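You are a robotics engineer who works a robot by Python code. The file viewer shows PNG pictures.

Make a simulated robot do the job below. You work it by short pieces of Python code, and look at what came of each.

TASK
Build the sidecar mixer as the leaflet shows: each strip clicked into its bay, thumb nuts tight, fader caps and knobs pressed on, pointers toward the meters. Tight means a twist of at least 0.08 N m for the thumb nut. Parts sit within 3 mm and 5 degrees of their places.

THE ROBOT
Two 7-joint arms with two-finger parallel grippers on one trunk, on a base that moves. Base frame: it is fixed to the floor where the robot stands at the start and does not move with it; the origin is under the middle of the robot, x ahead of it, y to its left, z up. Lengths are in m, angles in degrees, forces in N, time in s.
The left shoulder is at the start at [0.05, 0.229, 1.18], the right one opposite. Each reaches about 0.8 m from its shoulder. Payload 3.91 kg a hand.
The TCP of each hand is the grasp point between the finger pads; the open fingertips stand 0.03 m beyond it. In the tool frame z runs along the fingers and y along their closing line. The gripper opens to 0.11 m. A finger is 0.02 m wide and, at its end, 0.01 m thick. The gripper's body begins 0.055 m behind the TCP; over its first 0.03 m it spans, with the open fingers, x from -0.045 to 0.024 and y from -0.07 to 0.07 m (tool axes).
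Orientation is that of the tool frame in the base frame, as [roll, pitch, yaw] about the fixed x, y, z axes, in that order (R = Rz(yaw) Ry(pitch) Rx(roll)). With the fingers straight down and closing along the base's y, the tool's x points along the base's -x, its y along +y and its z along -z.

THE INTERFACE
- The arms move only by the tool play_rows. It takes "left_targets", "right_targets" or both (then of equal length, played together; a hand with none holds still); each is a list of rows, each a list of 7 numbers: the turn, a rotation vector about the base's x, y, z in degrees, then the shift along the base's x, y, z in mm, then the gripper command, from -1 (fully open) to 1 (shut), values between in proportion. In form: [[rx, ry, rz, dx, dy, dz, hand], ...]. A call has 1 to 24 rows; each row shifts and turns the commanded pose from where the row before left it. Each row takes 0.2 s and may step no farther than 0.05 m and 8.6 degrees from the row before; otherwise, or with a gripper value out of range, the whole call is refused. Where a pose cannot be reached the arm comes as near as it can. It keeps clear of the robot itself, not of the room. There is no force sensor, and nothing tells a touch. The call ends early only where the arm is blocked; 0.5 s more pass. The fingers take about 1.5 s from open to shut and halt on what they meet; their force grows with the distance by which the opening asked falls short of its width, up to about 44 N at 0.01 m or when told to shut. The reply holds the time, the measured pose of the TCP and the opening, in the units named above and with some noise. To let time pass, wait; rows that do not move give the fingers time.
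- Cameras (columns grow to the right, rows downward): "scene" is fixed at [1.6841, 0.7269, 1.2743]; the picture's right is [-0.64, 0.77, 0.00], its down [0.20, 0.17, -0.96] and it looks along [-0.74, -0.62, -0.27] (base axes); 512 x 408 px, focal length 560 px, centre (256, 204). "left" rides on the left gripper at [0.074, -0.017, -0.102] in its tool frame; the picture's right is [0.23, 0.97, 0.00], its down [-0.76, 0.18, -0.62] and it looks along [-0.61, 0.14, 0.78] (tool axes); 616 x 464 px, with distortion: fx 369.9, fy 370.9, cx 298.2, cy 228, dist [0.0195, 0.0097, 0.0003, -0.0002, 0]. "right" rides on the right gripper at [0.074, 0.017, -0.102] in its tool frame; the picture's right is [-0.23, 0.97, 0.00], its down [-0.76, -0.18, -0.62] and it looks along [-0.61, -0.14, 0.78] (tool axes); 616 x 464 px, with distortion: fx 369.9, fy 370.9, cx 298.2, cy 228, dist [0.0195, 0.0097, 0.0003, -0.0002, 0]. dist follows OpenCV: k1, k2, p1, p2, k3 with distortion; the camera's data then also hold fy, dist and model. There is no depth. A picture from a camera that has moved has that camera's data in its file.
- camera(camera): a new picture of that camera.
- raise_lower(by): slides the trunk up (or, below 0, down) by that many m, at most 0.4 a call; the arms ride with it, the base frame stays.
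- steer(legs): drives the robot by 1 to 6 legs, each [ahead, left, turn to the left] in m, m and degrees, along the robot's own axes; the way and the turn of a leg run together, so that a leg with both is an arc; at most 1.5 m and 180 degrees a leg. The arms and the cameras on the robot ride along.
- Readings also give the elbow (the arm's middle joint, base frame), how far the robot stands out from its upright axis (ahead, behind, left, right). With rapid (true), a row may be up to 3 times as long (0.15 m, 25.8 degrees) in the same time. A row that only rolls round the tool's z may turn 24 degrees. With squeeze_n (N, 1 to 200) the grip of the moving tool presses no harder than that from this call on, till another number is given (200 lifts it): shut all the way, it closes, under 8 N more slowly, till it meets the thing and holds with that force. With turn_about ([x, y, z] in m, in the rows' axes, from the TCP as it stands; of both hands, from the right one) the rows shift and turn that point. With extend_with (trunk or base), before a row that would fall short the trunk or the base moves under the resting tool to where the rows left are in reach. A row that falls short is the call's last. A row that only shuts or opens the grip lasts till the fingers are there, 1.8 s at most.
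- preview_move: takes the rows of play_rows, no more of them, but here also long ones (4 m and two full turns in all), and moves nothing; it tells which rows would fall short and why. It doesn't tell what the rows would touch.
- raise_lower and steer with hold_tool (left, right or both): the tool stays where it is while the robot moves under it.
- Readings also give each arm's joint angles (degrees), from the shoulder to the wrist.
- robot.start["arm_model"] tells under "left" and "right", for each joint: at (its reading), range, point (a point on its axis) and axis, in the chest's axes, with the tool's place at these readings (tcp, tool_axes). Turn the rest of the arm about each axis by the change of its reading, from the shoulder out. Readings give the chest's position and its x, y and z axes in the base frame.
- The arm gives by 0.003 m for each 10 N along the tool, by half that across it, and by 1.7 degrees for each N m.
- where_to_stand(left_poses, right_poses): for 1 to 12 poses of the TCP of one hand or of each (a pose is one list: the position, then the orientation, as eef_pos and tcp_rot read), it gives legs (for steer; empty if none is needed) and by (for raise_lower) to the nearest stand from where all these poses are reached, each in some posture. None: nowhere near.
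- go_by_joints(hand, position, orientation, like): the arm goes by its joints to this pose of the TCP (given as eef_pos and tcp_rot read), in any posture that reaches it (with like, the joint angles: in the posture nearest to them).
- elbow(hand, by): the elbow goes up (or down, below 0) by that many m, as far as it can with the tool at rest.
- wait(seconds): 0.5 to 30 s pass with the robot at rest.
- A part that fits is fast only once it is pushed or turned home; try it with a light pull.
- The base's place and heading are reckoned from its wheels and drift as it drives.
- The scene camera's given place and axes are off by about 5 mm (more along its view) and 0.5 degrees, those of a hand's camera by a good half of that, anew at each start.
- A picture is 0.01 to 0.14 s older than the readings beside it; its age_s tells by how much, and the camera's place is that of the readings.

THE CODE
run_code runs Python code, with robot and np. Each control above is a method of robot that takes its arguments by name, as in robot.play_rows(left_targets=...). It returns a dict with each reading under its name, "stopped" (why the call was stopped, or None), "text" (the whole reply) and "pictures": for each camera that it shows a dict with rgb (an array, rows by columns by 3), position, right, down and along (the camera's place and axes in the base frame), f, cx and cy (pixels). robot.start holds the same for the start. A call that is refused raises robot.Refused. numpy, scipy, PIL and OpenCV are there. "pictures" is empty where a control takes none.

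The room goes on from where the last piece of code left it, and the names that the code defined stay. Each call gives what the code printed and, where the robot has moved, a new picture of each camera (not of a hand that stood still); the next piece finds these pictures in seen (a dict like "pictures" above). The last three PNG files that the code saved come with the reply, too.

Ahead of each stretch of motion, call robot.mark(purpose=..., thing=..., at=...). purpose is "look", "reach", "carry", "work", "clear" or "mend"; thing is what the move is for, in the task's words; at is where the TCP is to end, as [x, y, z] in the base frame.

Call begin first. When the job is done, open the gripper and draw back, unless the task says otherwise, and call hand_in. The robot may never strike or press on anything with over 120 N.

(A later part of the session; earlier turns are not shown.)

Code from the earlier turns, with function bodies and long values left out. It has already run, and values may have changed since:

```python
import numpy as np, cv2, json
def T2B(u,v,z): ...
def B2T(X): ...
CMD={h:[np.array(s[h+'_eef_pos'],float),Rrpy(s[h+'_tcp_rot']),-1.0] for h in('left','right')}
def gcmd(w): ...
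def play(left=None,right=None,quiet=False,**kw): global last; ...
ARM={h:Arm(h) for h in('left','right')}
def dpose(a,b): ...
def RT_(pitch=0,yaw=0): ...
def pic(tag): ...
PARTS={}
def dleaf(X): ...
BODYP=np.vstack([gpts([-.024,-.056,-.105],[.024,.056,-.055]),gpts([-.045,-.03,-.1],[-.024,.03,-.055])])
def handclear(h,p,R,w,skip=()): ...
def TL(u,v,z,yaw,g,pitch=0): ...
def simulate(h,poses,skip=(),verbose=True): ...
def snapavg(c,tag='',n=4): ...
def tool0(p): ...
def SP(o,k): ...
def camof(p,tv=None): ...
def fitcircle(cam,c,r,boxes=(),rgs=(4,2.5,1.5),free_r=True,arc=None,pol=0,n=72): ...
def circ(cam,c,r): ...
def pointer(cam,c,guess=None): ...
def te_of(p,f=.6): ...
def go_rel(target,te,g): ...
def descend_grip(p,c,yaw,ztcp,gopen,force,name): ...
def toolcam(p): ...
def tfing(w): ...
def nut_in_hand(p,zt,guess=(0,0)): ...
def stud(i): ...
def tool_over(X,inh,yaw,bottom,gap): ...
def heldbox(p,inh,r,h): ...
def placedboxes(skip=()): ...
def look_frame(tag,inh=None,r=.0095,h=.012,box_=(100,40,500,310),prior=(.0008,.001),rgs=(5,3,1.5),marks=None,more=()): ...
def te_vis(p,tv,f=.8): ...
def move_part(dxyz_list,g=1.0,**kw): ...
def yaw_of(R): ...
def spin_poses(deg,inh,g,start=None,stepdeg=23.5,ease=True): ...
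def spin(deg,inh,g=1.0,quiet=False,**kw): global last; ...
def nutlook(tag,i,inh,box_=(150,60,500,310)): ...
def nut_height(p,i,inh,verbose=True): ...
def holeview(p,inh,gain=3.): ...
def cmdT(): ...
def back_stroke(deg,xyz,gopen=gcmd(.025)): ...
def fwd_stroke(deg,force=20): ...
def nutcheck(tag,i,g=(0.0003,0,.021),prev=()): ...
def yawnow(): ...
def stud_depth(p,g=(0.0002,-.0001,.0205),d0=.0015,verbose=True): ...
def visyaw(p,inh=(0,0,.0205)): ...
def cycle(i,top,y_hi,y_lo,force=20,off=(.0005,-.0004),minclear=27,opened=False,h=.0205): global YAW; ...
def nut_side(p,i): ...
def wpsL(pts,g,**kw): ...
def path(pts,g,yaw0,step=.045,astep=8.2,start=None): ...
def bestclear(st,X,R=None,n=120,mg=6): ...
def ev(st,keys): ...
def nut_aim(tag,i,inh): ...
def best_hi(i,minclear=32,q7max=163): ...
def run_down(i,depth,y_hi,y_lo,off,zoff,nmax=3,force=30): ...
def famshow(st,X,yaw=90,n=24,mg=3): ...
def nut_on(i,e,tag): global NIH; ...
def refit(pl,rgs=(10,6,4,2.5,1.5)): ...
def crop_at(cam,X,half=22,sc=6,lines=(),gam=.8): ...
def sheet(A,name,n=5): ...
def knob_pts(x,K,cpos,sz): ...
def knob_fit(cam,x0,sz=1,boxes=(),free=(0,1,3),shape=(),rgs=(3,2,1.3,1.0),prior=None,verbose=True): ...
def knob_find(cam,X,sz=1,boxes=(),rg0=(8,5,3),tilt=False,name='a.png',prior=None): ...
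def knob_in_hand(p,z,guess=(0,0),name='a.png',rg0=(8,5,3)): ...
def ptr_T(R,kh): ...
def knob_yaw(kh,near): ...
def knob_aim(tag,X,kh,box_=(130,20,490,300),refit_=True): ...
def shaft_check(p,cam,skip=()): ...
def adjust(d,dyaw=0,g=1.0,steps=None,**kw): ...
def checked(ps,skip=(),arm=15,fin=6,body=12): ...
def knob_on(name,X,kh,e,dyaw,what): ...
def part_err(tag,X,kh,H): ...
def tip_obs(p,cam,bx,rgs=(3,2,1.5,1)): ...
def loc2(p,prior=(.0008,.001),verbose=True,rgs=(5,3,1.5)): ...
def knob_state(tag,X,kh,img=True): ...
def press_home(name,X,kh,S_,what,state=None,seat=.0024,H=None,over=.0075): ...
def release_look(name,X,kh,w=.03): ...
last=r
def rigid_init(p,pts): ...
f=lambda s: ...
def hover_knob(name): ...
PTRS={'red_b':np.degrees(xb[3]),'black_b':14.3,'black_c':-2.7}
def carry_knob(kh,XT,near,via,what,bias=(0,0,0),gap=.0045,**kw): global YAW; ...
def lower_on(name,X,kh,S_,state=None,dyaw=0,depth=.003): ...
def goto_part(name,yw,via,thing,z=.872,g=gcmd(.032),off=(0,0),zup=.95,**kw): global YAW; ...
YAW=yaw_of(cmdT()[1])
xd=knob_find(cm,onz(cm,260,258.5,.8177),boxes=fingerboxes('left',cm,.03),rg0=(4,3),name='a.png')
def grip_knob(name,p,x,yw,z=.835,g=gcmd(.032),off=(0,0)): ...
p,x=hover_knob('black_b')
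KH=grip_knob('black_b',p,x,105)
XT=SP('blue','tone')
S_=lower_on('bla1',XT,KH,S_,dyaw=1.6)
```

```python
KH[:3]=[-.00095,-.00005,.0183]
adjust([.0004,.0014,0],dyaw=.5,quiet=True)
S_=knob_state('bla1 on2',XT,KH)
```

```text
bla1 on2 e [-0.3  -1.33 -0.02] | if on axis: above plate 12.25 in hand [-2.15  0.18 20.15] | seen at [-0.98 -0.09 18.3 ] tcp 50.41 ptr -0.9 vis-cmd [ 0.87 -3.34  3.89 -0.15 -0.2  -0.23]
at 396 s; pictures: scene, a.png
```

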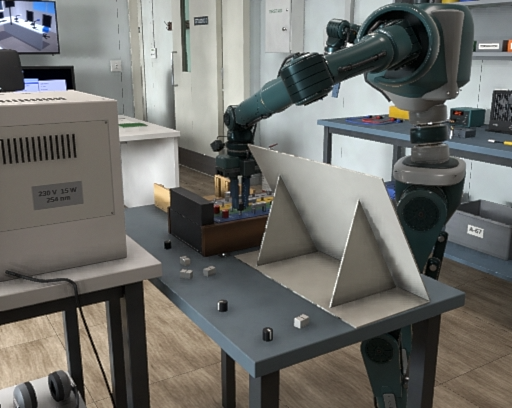

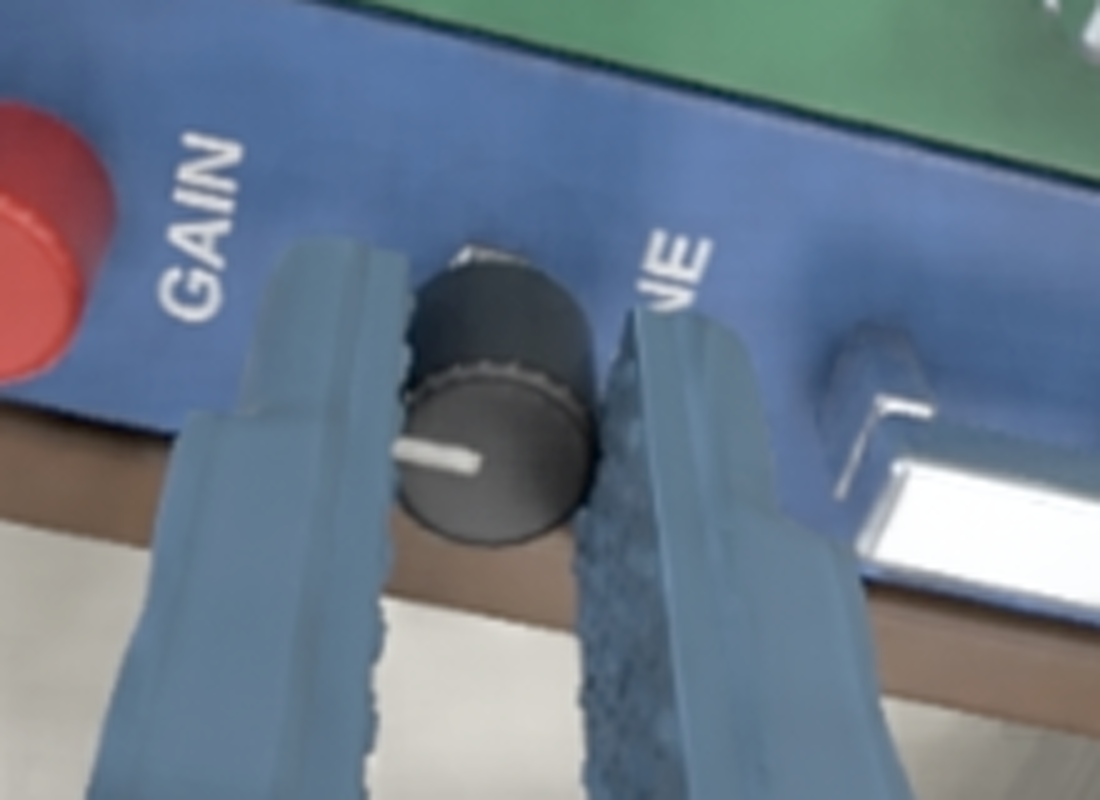

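```python
adjust(None,steps=[(-.0001,-.0001,.003),(-.0001,-.0001,.003),(-.0001,-.0001,-.0005)],quiet=True)
S_=knob_state('bla1 on3',XT,KH)
```

```text
bla1 on3 e [-0.2   0.42 -2.13] | if on axis: above plate 12.58 in hand [-0.6  -0.2  17.71] | seen at [-0.97 -0.11 18.3 ] tcp 48.29 ptr -0.3 vis-cmd [ 1.17 -1.71  2.28  0.23  0.    0.06]
at 397 s; pictures: scene, a.png
```

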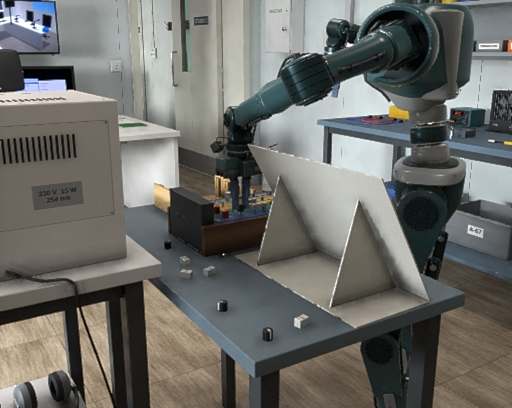

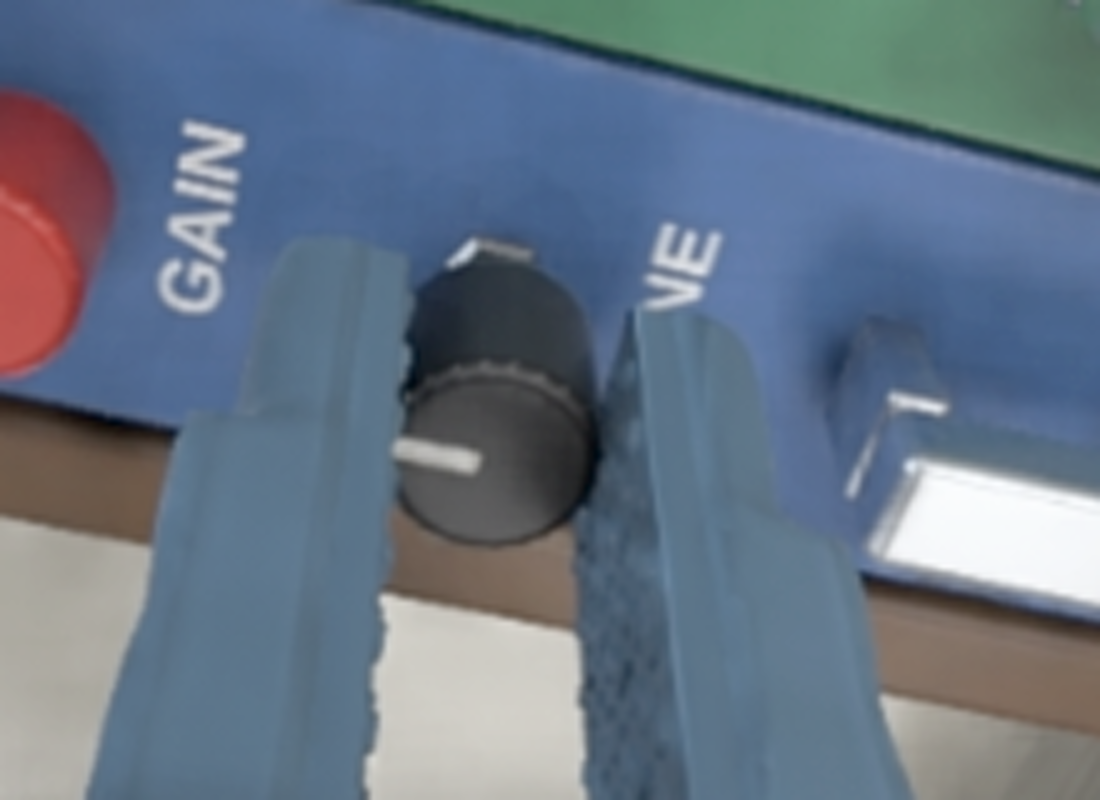

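```python
ok=press_home('bla1',XT,KH,S_,'press the black knob onto the TONE shaft of the MIC strip')
if ok:
    robot.mark(purpose='clear',thing='black knob on the MIC strip',at=list(T2B(*XT[:2],.95)))
    release_look('bla1',XT,KH,w=.024);YAW=yaw_of(cmdT()[1])
```

```text
bla1 pressed e [ -0.39   0.24 -12.02] | if on axis: above plate 2.53 in hand [-0.62 -0.15 17.87] | seen at [-0.89 -0.09 18.3 ] tcp 38.41 ptr -0.6 vis-cmd [ 0.76 -1.62  9.49  0.17 -0.26  0.09]
bla1 pulled e [ -0.13   0.15 -11.67] | if on axis: above plate 2.63 in hand [-0.79 -0.11 18.13] | seen at [-0.9  -0.08 18.3 ] tcp 38.75 ptr -0.5 vis-cmd [ 1.21 -1.73 -0.56  0.2   0.04  0.04]
HOME
knob [ 226.41 -494.59  894.7 ] ang 0.1 tilt [0. 0.] {} n [23 27 14 24  3] med px 0.10
   pointer centroid/slope 0.9 -1.3
knob [ 226.43 -494.7   894.7 ] ang 1.4 tilt [0.5 0.2] {} n [23 27 14 24  3] med px 0.11
bla1 off axis [ 0.23 -0.16] pointer off -0.2
at 399 s; pictures: scene, left, a.png, b.png
```

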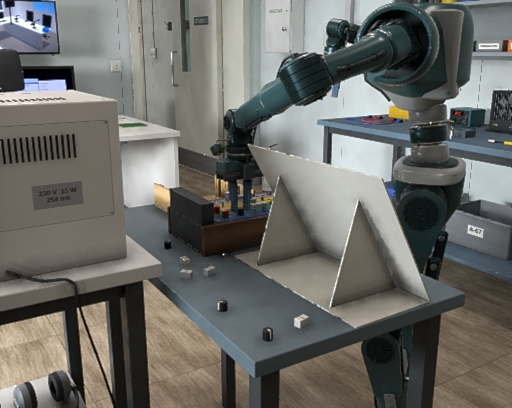

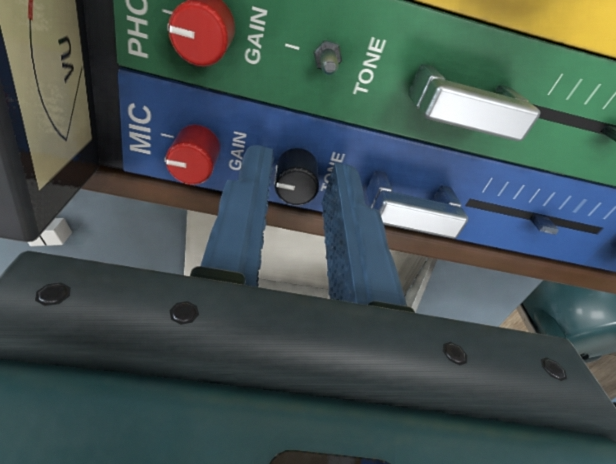

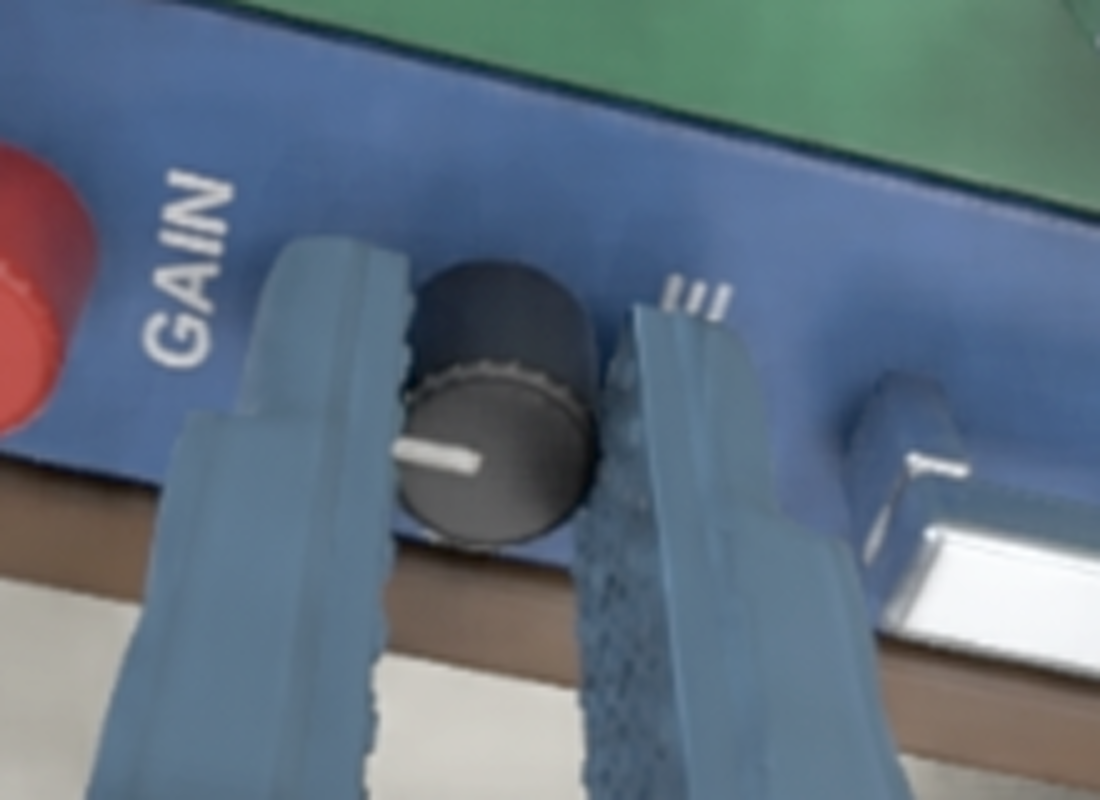

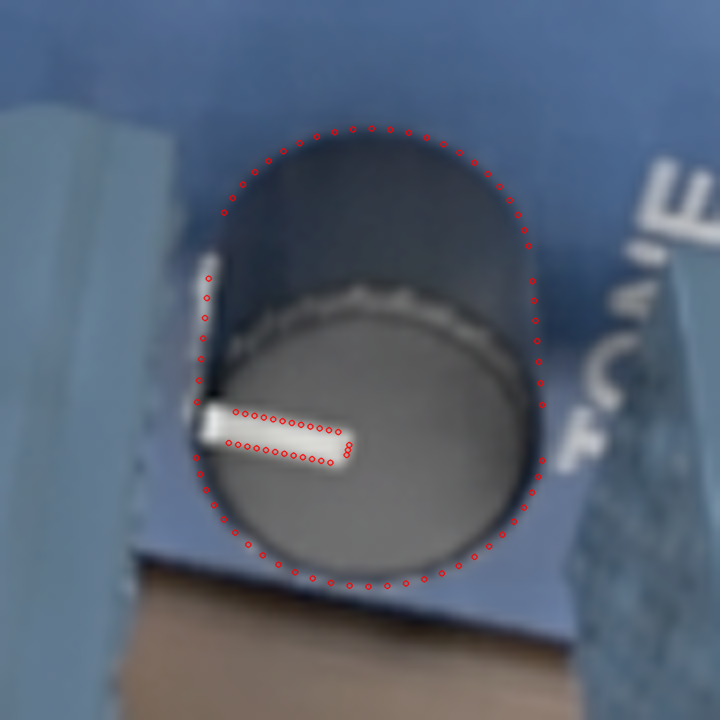

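```python
q=pic('bla1 set');print('free',dpose(loc2(q,verbose=False)[1],q['cmdT']))
def goto_part(name,yw,via,thing,z=.872,g=gcmd(.032),off=(0,0),zup=.95,**kw):
    global YAW
    y0=YAW;t=cmdT()[0];c=PARTS[name]
    pts=[(t[0],t[1],zup,y0,CMD['left'][2])]+[(*v[:3],y0+(yw-y0)*v[3]) for v in via]+[(c[0]+off[0],c[1]+off[1],z+.03,yw),(c[0]+off[0],c[1]+off[1],z,yw)]
    ps=path(pts,g,y0);print(len(ps),'rows');checked(ps,**kw)
    o=simulate('left',ps+[TL(c[0]+off[0],c[1]+off[1],.85,yw,g),TL(c[0]+off[0],c[1]+off[1],.8345,yw,g)],skip=(name,),verbose=False);print('at grip',o[-1])
    assert o[-1][2]>8
    robot.mark(purpose='reach',thing=thing,at=list(T2B(c[0],c[1],.835)));play(left=ps);YAW=yw
goto_part('black_c',170,[(.24,-.525,.985,0),(.31,-.535,.995,.2),(.39,-.45,.99,.5),(.43,-.25,.95,.95)],'second black knob',zup=.945,skip=('bla1','black_c'),fin=2)
p,x=hover_knob('black_c')
```

```text
free [ 1.05 -1.68  2.09  0.14  0.12  0.09]
15 rows
sim: arm 42 fingers (11, 'handles') body (20, 'leaflet') joint margin 34 ok True end [49, 86, -96, 60, -65, 49, 11] [ 0.221 -0.13   1.251]
at grip (16, True, 66, (90, 'black_d'), (90, 'table'), 49, [45, 80, -98, 53, -59, 46, 6], array([ 0.228, -0.15 ,  1.226]))
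left t 402.8 pos [0.9666 0.0363 0.871 ] T [ 0.4438 -0.1952  0.8703] err mm [-1.5  0.7 -1.7] deg [-0.08  0.27 -0.05] open 0.0317 q [43.7, 85.8, -90.0, 60.1, -65.3, 49.5, 10.6] elbowT [ 0.221 -0.127  1.252] stop None
knob [ 447.67 -195.    817.7 ] ang -2.4 tilt [0. 0.] {} n [21 29 14 24  3] med px 0.09
   pointer centroid/slope -3.0 -1.6
moved [2.2 0.4]
sim: arm 64 fingers (90, 'black_d') body (90, 'table') joint margin 50 ok True end [40, 80, -91, 52, -60, 47, 6] [ 0.226 -0.148  1.222]
at 403 s; pictures: scene, left, a.png
```

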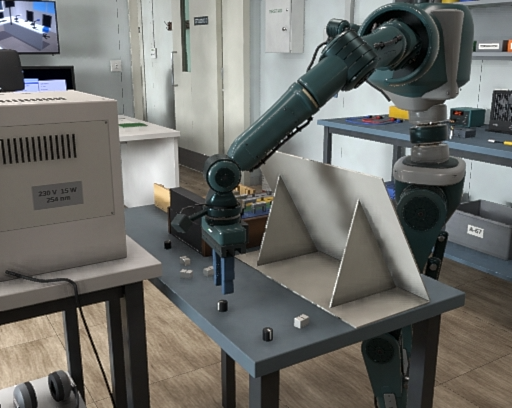

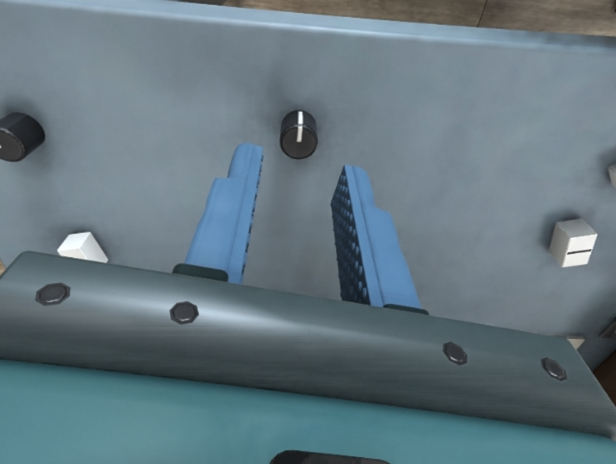

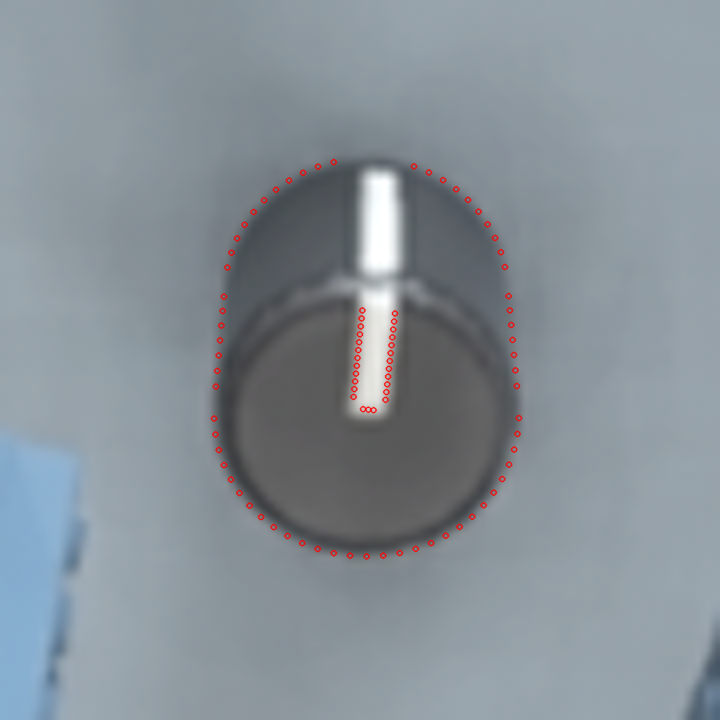

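```python
KH=grip_knob('black_c',p,x,170)
XT=SP('green','tone')
carry_knob(KH,XT,170,[(.43,-.24,.945,0),(.385,-.45,.99,.4),(.31,-.54,.995,.8),(.235,-.54,.98,1)],'black knob onto the TONE shaft of the PHONE strip')
S_=knob_state('bla2 hover',XT,KH)
```

```text
sim: arm 65 fingers (90, 'black_d') body (92, 'table') joint margin 50 ok True end [41, 80, -91, 52, -61, 47, 6] [ 0.226 -0.148  1.223]
left t 404.7 pos [0.9721 0.0325 0.8381] T [ 0.4503 -0.197   0.8374] err mm [ 0.7 -2.2  1.2] deg [ 0.01  0.22 -0.05] open 0.0167 q [40.4, 79.3, -90.2, 51.2, -60.7, 47.8, 6.0] elbowT [ 0.226 -0.151  1.222] stop None
knob [-2.91 -0.14 20.34] ang -7.5 tilt [0. 0.] {} n [15 22  7 24  3] med px 0.12
   pointer centroid/slope -6.7 -8.4
knob [-3.11 -0.05 20.34] ang -8.1 tilt [0.7 1.1] {} n [15 20  7 24  3] med px 0.13
pointer in T -2.1 on table -2.4
yaw 170.93108546060984 15
sim: arm 44 fingers (21, 'red2') body (46, 'uv') joint margin 32 ok True end [59, 61, -79, 102, -108, 77, 88] [ 0.247 -0.251  1.196]
left t 408.2 pos [ 0.6475 -0.2179  0.932 ] T [ 0.2257 -0.54    0.9313] err mm [-1.9  1.8  0.2] deg [ 0.13 -0.18  0.01] open 0.0167 q [57.1, 60.8, -77.7, 102.3, -109.2, 77.3, 88.6] elbowT [ 0.246 -0.249  1.191] stop None
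bla2 hover e [-2.2   0.76  3.84] | if on axis: above plate 21.37 in hand [-0.87 -0.57 16.94] | seen at [-3.02 -0.09 20.34] tcp 56.31 ptr 0.2 vis-cmd [-2.17  0.63 -0.65  0.24 -0.14 -0.01]
at 408 s; pictures: scene, left, c.png, a.png
```

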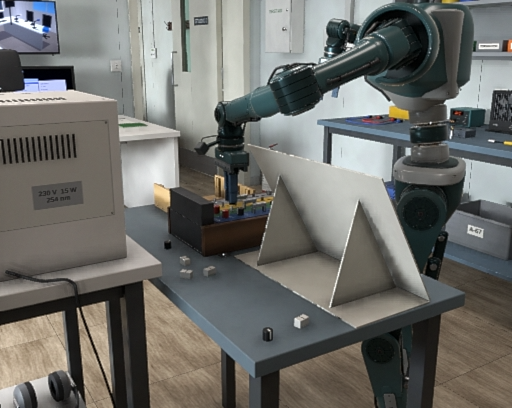

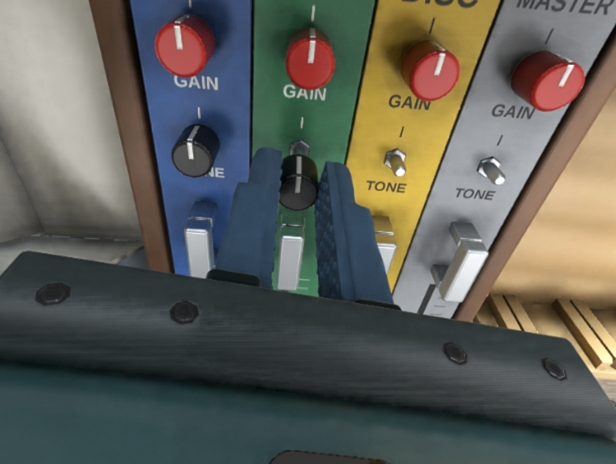

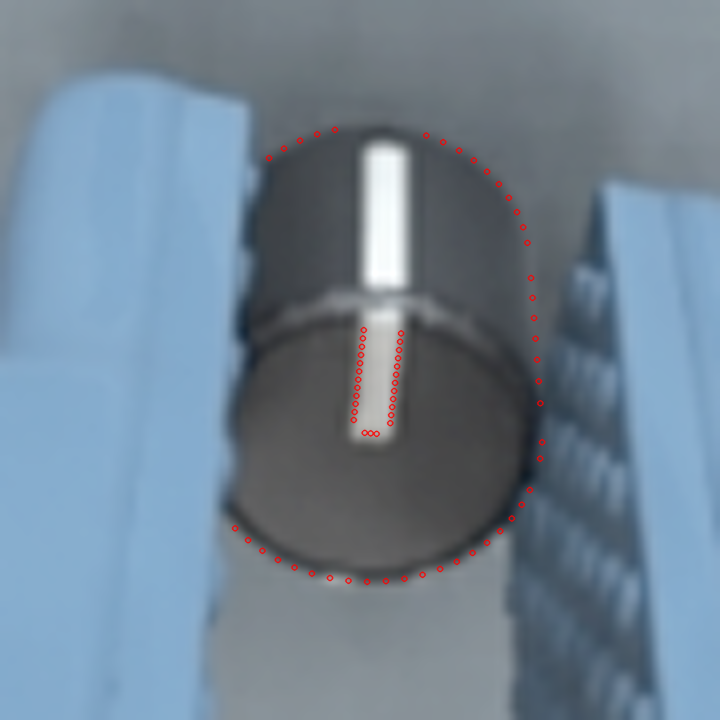

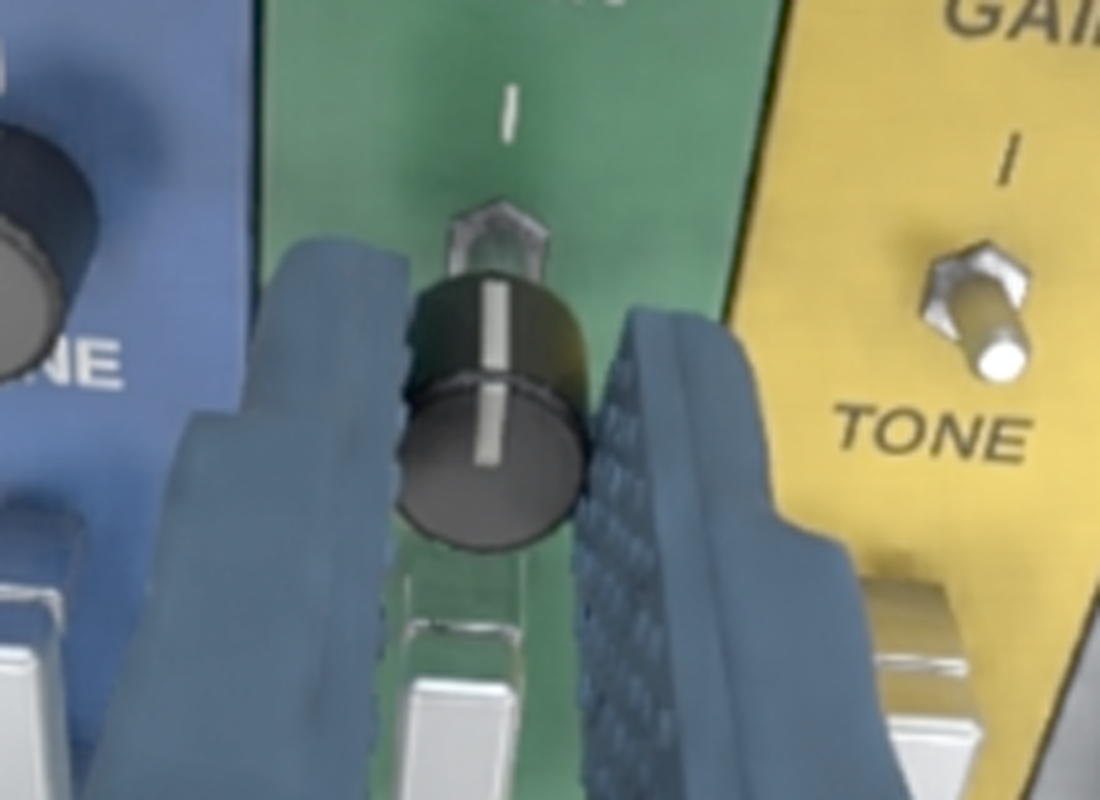

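```python
import inspect
e=S_['e']
robot.mark(purpose='carry',thing='black knob (TONE) onto the green strip',at=list(T2B(XT[0],XT[1],.897)))
adjust((-e[0]*.8,-e[1]*.8,-(e[2]-.0014)),quiet=True)
S_=knob_state('bla2 hover2',XT,KH)
```

```text
bla2 hover2 e [ 0.48 -0.95  2.79] | if on axis: above plate 16.34 in hand [-3.38 -0.03 20.92] | seen at [-3.01 -0.11 20.34] tcp 55.26 ptr 0.2 vis-cmd [-1.28 -0.48  0.74  0.23 -0.14 -0.03]
at 409 s; pictures: scene, a.png
```

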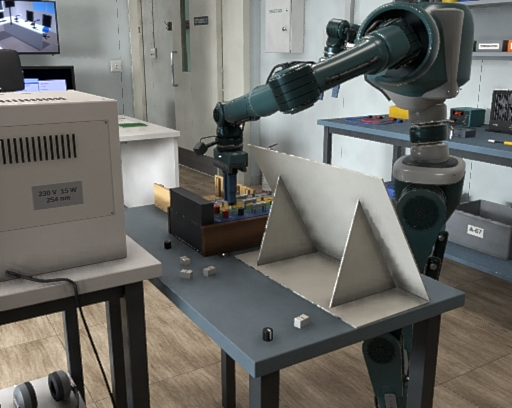

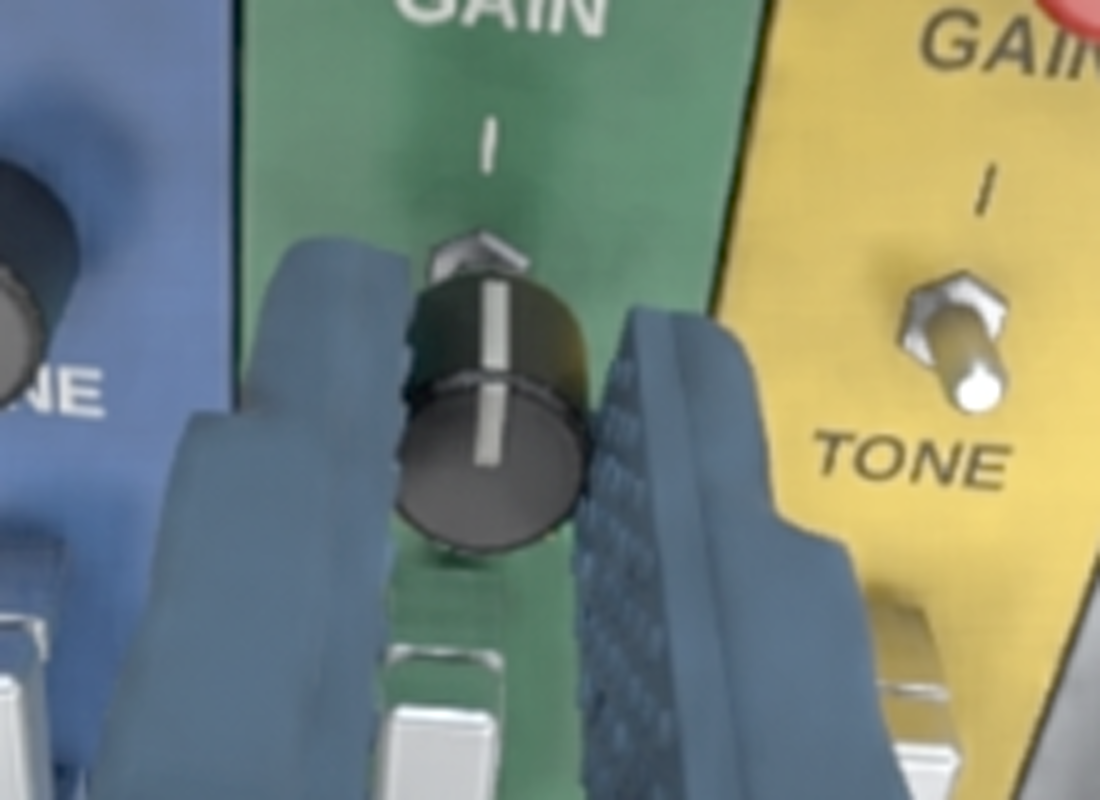

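```python
S_=lower_on('bla2',XT,KH,S_)
```

```text
bla2 on e [ 1.14 -1.2   0.22] | if on axis: above plate 12.75 in hand [-4.02  0.11 21.93] | seen at [-3.01 -0.11 20.34] tcp 52.68 ptr 0.3 vis-cmd [-0.21 -1.56  3.95  0.31 -0.12 -0.06]
not yet
at 410 s; pictures: scene, a.png
```

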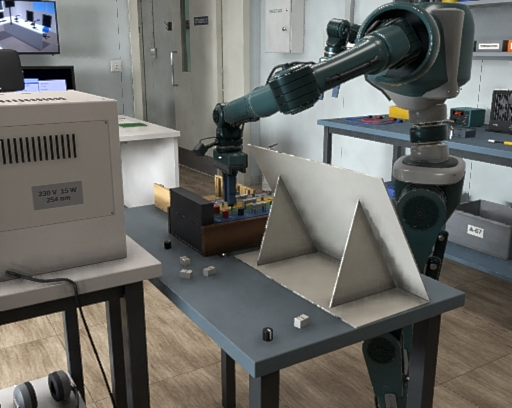

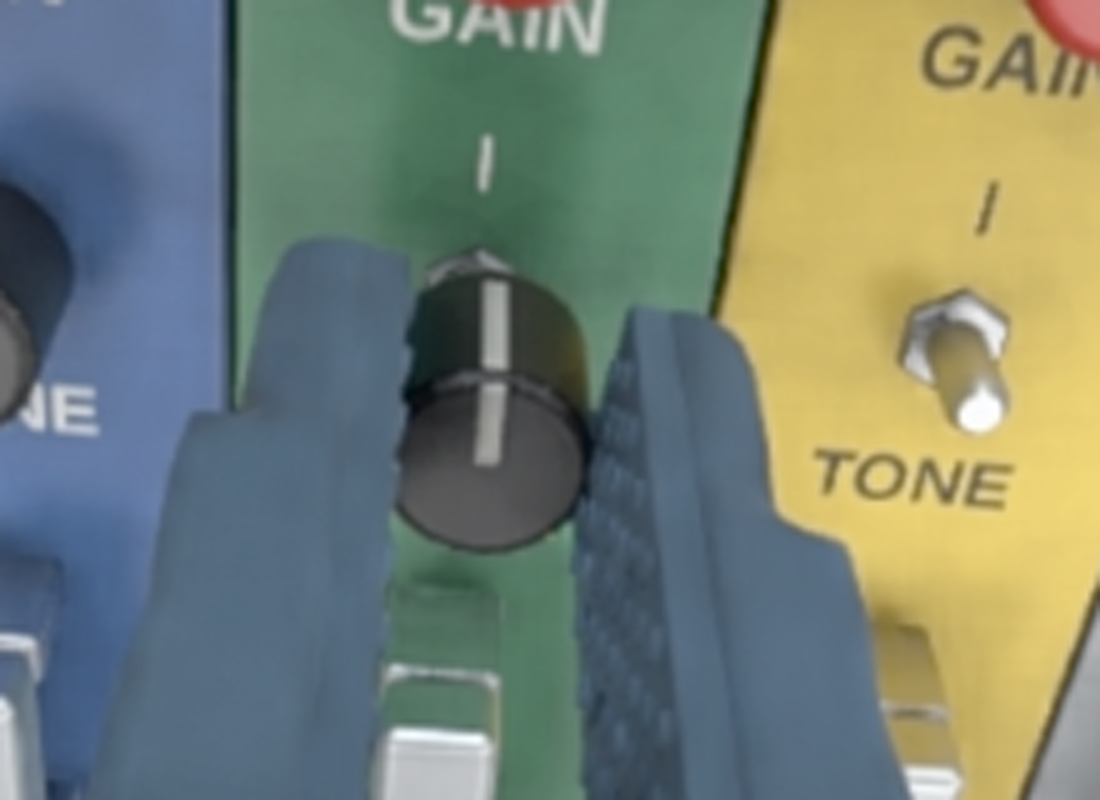

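```python
e=S_['e'];d=-e[:2]*.75
robot.mark(purpose='mend',thing='black knob (TONE): centre it on the shaft',at=list(T2B(XT[0],XT[1],.8742+.0495)))
adjust(None,steps=[(d[0],d[1],.0035),(d[0],d[1],.0035),(d[0],d[1],-.0005)],quiet=True)
S_=knob_state('bla2 on2',XT,KH)
```

```text
bla2 on2 e [ 0.21  0.13 -2.45] | if on axis: above plate 11.41 in hand [-3.2  -0.06 20.61] | seen at [-3.03 -0.1  20.34] tcp 50.02 ptr 0.1 vis-cmd [-0.27 -1.08  1.79  0.26 -0.11 -0.04]
at 411 s; pictures: scene, a.png
```

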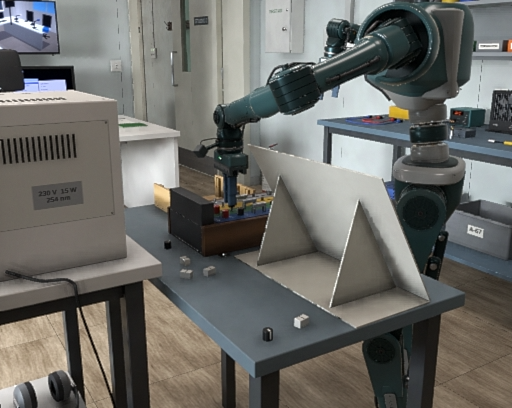

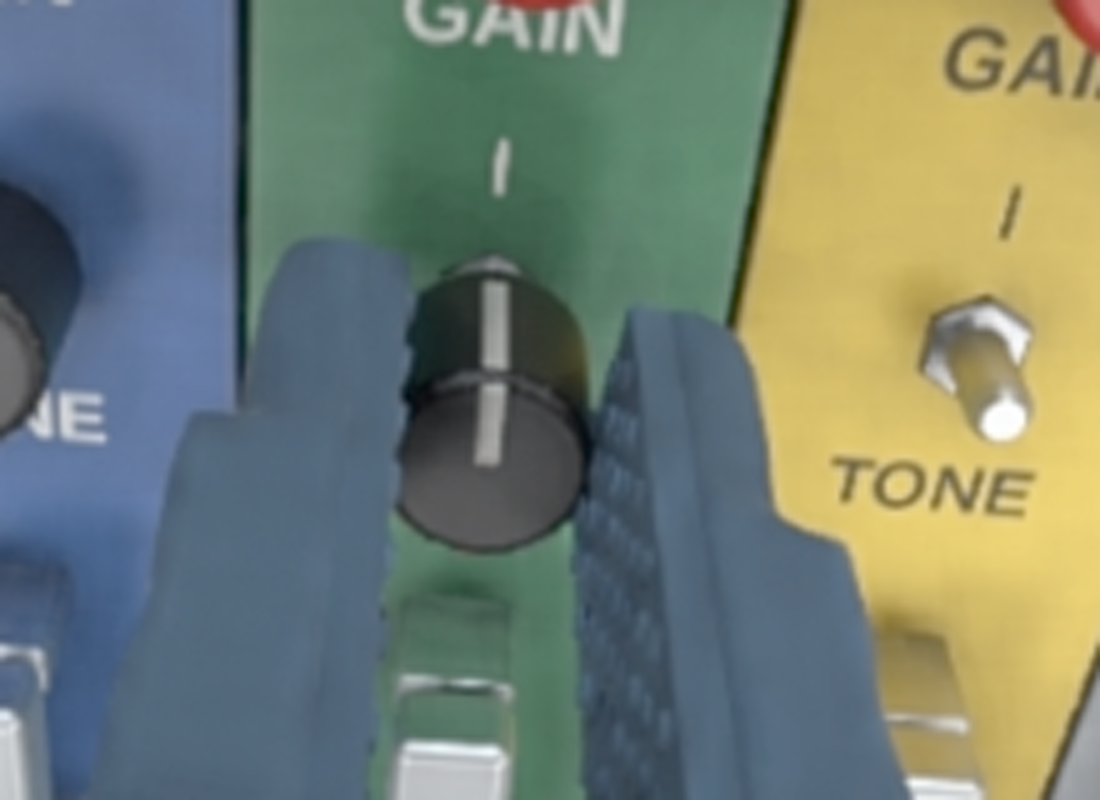

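```python
r_=press_home('bla2',XT,KH,S_,'black knob (TONE) of the green strip')
```

```text
bla2 pressed e [  0.07  -0.08 -11.77] | if on axis: above plate 2.31 in hand [-3.04 -0.24 20.38] | seen at [-3.01 -0.25 20.34] tcp 40.69 ptr -0.1 vis-cmd [-0.36 -1.42  9.24  0.32 -0.11 -0.04]
bla2 pulled e [  0.02   0.2  -11.49] | if on axis: above plate 2.68 in hand [-3.02 -0.22 20.3 ] | seen at [-3.04 -0.21 20.34] tcp 40.98 ptr 0.3 vis-cmd [-0.41 -1.16 -0.61  0.39 -0.14 -0.13]
HOME
at 412 s; pictures: scene, left, a.png
```

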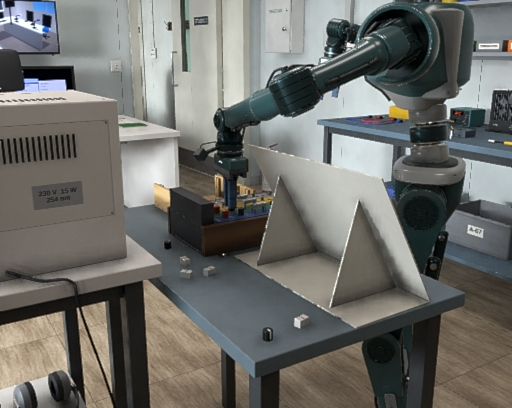

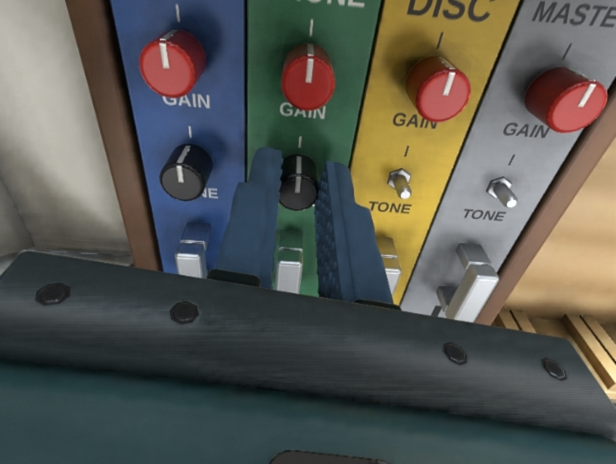

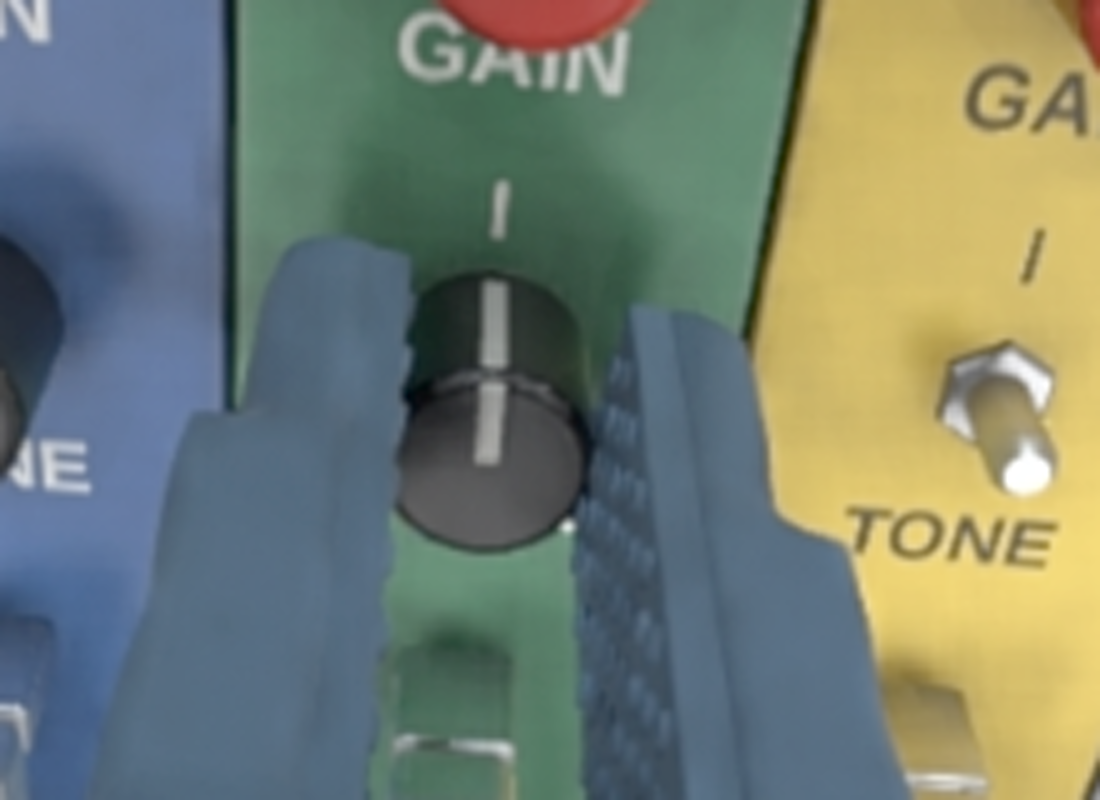

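```python
robot.mark(purpose='clear',thing='black knob (TONE) of the green strip',at=list(CMD['left'][0]))
release_look('bla2',XT,KH,w=.028)
YAW=yaw_of(cmdT()[1]);print('YAW',YAW,PARTS,PTRS)
print(last['text'][-1500:])
```

```text
knob [ 225.2  -540.43  894.7 ] ang -1.2 tilt [0. 0.] {} n [18 29 13 24  3] med px 0.10
   pointer centroid/slope -1.7 -1.4
knob [ 225.19 -540.41  894.7 ] ang -1.5 tilt [-0.2 -0. ] {} n [18 29 13 24  3] med px 0.11
bla2 off axis [-0.06  0.07] pointer off -0.3
YAW 170.93108546060984 {'black_a': array([ 0.3944, -0.5655,  0.8177]), 'cap_a': array([ 0.404 , -0.4474,  0.8142]), 'cap_b': array([ 0.4382, -0.3719,  0.8142]), 'cap_c': array([ 0.3888, -0.3596,  0.8142]), 'cap_d': array([ 0.3578, -0.0686,  0.8142]), 'black_d': array([ 0.4359, -0.0595,  0.8177])} {'red_b': np.float64(103.67319831341605), 'black_b': 14.3, 'black_c': -2.7, 'black_d': 89}
time: 412.8
left_eef_pos: [0.65, -0.2202, 0.9179]
left_tcp_rot: [-179.7, -0.1, -28.4]
left_opening: 0.0277
left_joint angles: [57.0, 59.6, -79.5, 99.9, -109.7, 75.3, 87.8]
left_elbow: [0.7596, 0.0448, 1.1894]
right_eef_pos: [0.0664, -0.2901, 1.146]
right_tcp_rot: [180.0, 8.0, 97.4]
right_opening: 0.11
right_joint angles: [93.5, 73.1, -81.9, 134.7, -88.8, 94.6, -110.8]
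right_elbow: [-0.2215, -0.179, 1.2936]
left joints allow a turn about the tool's z of: [260.0, -80.0]
trunk travel left (down, up): [-0.502, 0.001]
robot x, y, heading: [0.2403, 0.1111, -75.1]
stands out: [0.485, 0.295, 0.552, 0.581]
chest position: [0.2381, 0.1087, 1.2831]
chest axes: [[0.2608, -0.9654, 0.0], [0.9654, 0.2608, 0.0], [0.0, 0.0, 1.0]]
at 413 s; pictures: scene, left, b.png
```

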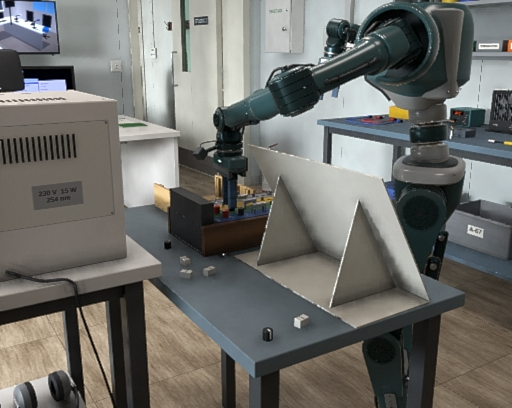

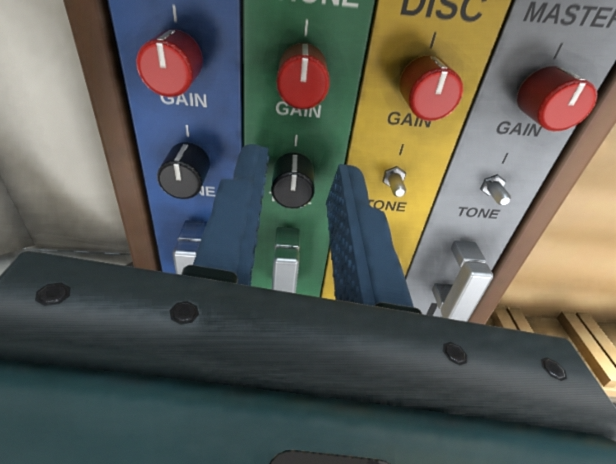

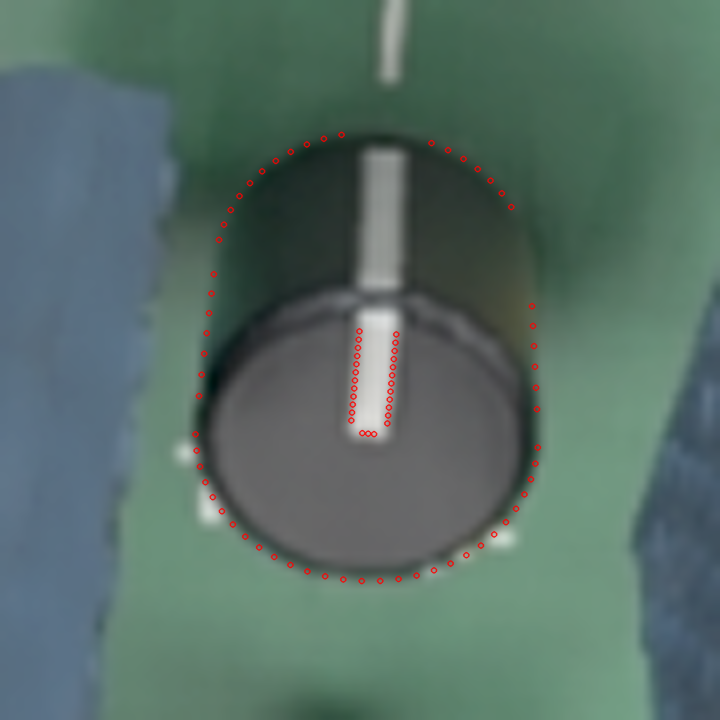

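```python
c=PARTS['black_a'];g=gcmd(.032)
for yw in (172,176,180,184,188):
    for off in (0,.0035,.005):
        print(yw,off,handclear('left',np.array([c[0]+off,c[1],.835]),RT_(0,yw),.032,('black_a',)))
t=cmdT()[0];yw=179
pts=[(t[0],t[1],.96,YAW,CMD['left'][2]),(.26,-.545,.975,YAW+2),(.38,-.56,.975,yw),(c[0]+.006,c[1],.94,yw),(c[0]+.005,c[1],.872,yw),(c[0]+.004,c[1],.835,yw)]
ps=path(pts,g,YAW);o=simulate('left',ps,skip=('black_a',))
for x in o: print(x[:7])
```

```text
172 0 ((34, 'bridge'), (1, 'bridge'))
172 0.0035 ((37, 'bridge'), (4, 'bridge'))
172 0.005 ((39, 'bridge'), (6, 'bridge'))
176 0 ((36, 'bridge'), (2, 'bridge'))
176 0.0035 ((40, 'bridge'), (6, 'bridge'))
176 0.005 ((41, 'bridge'), (7, 'bridge'))
180 0 ((37, 'bridge'), (3, 'bridge'))
180 0.0035 ((41, 'bridge'), (7, 'bridge'))
180 0.005 ((42, 'bridge'), (8, 'bridge'))
184 0 ((35, 'bridge'), (1, 'bridge'))
184 0.0035 ((38, 'bridge'), (5, 'bridge'))
184 0.005 ((40, 'bridge'), (6, 'bridge'))
188 0 ((32, 'bridge'), (0, 'bridge'))
188 0.0035 ((36, 'bridge'), (3, 'bridge'))
188 0.005 ((37, 'bridge'), (5, 'bridge'))
sim: arm 12 fingers (13, 'bla2') body (8, 'bridge') joint margin 33 ok True end [58, 38, -75, 36, -100, 66, 52] [ 0.218 -0.36   1.149]
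(0, True, 49, (13, 'bla2'), (52, 'leaflet'), 38, [58, 61, -79, 103, -108, 77, 88])
(1, True, 73, (44, 'red2'), (55, 'leaflet'), 34, [62, 63, -77, 101, -105, 81, 86])
(2, True, 83, (22, 'bridge'), (67, 'leaflet'), 33, [63, 61, -76, 93, -103, 82, 81])
(3, True, 91, (20, 'bridge'), (95, 'leaflet'), 33, [65, 59, -75, 82, -102, 82, 75])
(4, True, 97, (27, 'bridge'), (64, 'uv'), 33, [67, 55, -74, 70, -101, 82, 68])
(5, True, 81, (43, 'bridge'), (40, 'uv'), 37, [65, 50, -75, 58, -101, 78, 61])
(6, True, 55, (43, 'bridge'), (31, 'bridge'), 42, [62, 46, -75, 51, -101, 73, 59])
(7, True, 27, (42, 'bridge'), (8, 'bridge'), 40, [59, 41, -76, 42, -101, 69, 55])
(8, True, 12, (42, 'bridge'), (8, 'bridge'), 34, [58, 38, -75, 36, -100, 66, 52])
at 413 s; pictures: none, as the robot has not moved
```

```python
print(BODYP.min(0),BODYP.max(0));
for z in np.unique(BODYP[:,2].round(3)): k=np.abs(BODYP[:,2]-z)<1e-3;print(z,BODYP[k].min(0)[:2],BODYP[k].max(0)[:2])
A_=ARM['left'];C=np.array(last['chest axes']).T;cc=np.array(last['chest position'])
if abs(np.degrees(np.arctan2(C[1,0],C[0,0]))-last['robot x, y, heading'][2])>3: C=C.T
P_=np.array([B2T(C@x+cc) for x in A_.fk(np.array(o[-1][6],float))[2]]);print(P_.round(3))
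for s in np.linspace(0,1,11):
    X=(P_[1]+(P_[3]-P_[1])*s)[None];Y=(P_[3]+(P_[5]-P_[3])*s)[None]
    print(round(s,1),X.round(3),dleaf(X).round(3),Y.round(3),dleaf(Y).round(3))
```

```text
[-0.045 -0.056 -0.105] [ 0.024  0.056 -0.055]
-0.105 [-0.024 -0.056] [0.024 0.056]
-0.1 [-0.045 -0.03 ] [-0.024  0.03 ]
-0.095 [-0.024 -0.056] [0.024 0.056]
-0.089 [-0.045 -0.03 ] [-0.024  0.03 ]
-0.085 [-0.024 -0.056] [0.024 0.056]
-0.078 [-0.045 -0.03 ] [-0.024  0.03 ]
-0.075 [-0.024 -0.056] [0.024 0.056]
-0.066 [-0.045 -0.03 ] [-0.024  0.03 ]
-0.065 [-0.024 -0.056] [0.024 0.056]
-0.055 [-0.045 -0.056] [0.024 0.056]
[[-0.104 -0.314  1.282]
 [-0.051 -0.278  1.282]
 [ 0.032 -0.297  1.244]
 [ 0.218 -0.361  1.151]
 [ 0.287 -0.418  1.11 ]
 [ 0.401 -0.567  1.029]
 [ 0.401 -0.568  0.974]]
0.0 [[-0.051 -0.278  1.282]] [0.366] [[ 0.218 -0.361  1.151]] [0.091]
0.1 [[-0.024 -0.286  1.269]] [0.337] [[ 0.236 -0.382  1.139]] [0.075]
0.2 [[ 0.003 -0.295  1.256]] [0.307] [[ 0.255 -0.402  1.127]] [0.064]
0.3 [[ 0.03  -0.303  1.243]] [0.278] [[ 0.273 -0.423  1.115]] [0.058]
0.4 [[ 0.057 -0.311  1.23 ]] [0.249] [[ 0.291 -0.443  1.102]] [0.062]
0.5 [[ 0.084 -0.32   1.217]] [0.221] [[ 0.309 -0.464  1.09 ]] [0.078]
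0.6 [[ 0.111 -0.328  1.204]] [0.193] [[ 0.328 -0.485  1.078]] [0.101]
0.7 [[ 0.138 -0.336  1.19 ]] [0.165] [[ 0.346 -0.505  1.066]] [0.126]
0.8 [[ 0.164 -0.345  1.177]] [0.138] [[ 0.364 -0.526  1.054]] [0.154]
0.9 [[ 0.191 -0.353  1.164]] [0.113] [[ 0.382 -0.546  1.042]] [0.182]
1.0 [[ 0.218 -0.361  1.151]] [0.091] [[ 0.401 -0.567  1.029]] [0.211]
at 413 s; pictures: none, as the robot has not moved
```

```python
t=cmdT()[0];yw=180
pts=[(t[0],t[1],.955,YAW,CMD['left'][2]),(.26,-.545,.975,YAW+3),(.385,-.56,.975,yw),(c[0]+.007,c[1],.93,yw),(c[0]+.006,c[1],.872,yw)]
ps=path(pts,g,YAW);checked(ps,skip=('black_a',),body=7)
print(robot.preview_move(left_targets=rows_of('left',ps))['text'][:300] if 'rows_of' in globals() else '')
robot.mark(purpose='reach',thing='black knob (TONE)',at=list(T2B(c[0]+.004,c[1],.835)));play(left=ps);YAW=yw
p,x=hover_knob('black_a')
```

```text
sim: arm 38 fingers (14, 'bla2') body (9, 'bridge') joint margin 33 ok True end [60, 43, -76, 45, -101, 70, 57] [ 0.231 -0.341  1.167]

left t 414.9 pos [ 0.8042 -0.2994  0.8757] T [ 0.4005 -0.5656  0.875 ] err mm [ 0.1 -0.2  3. ] deg [-0.06  0.13 -0.35] open 0.0318 q [59.6, 42.9, -73.9, 45.1, -101.9, 71.0, 56.5] elbowT [ 0.232 -0.34   1.166] stop None
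knob [ 393.27 -564.46  817.7 ] ang -164.5 tilt [0. 0.] {} n [23 25 12 24  3] med px 0.19
   pointer centroid/slope -163.9 -165.7
moved [-1.1  1. ]
sim: arm 11 fingers (36, 'bridge') body (2, 'bridge') joint margin 37 ok True end [57, 39, -74, 39, -102, 67, 55] [ 0.219 -0.353  1.148]
at 415 s; pictures: scene, left, a.png
```

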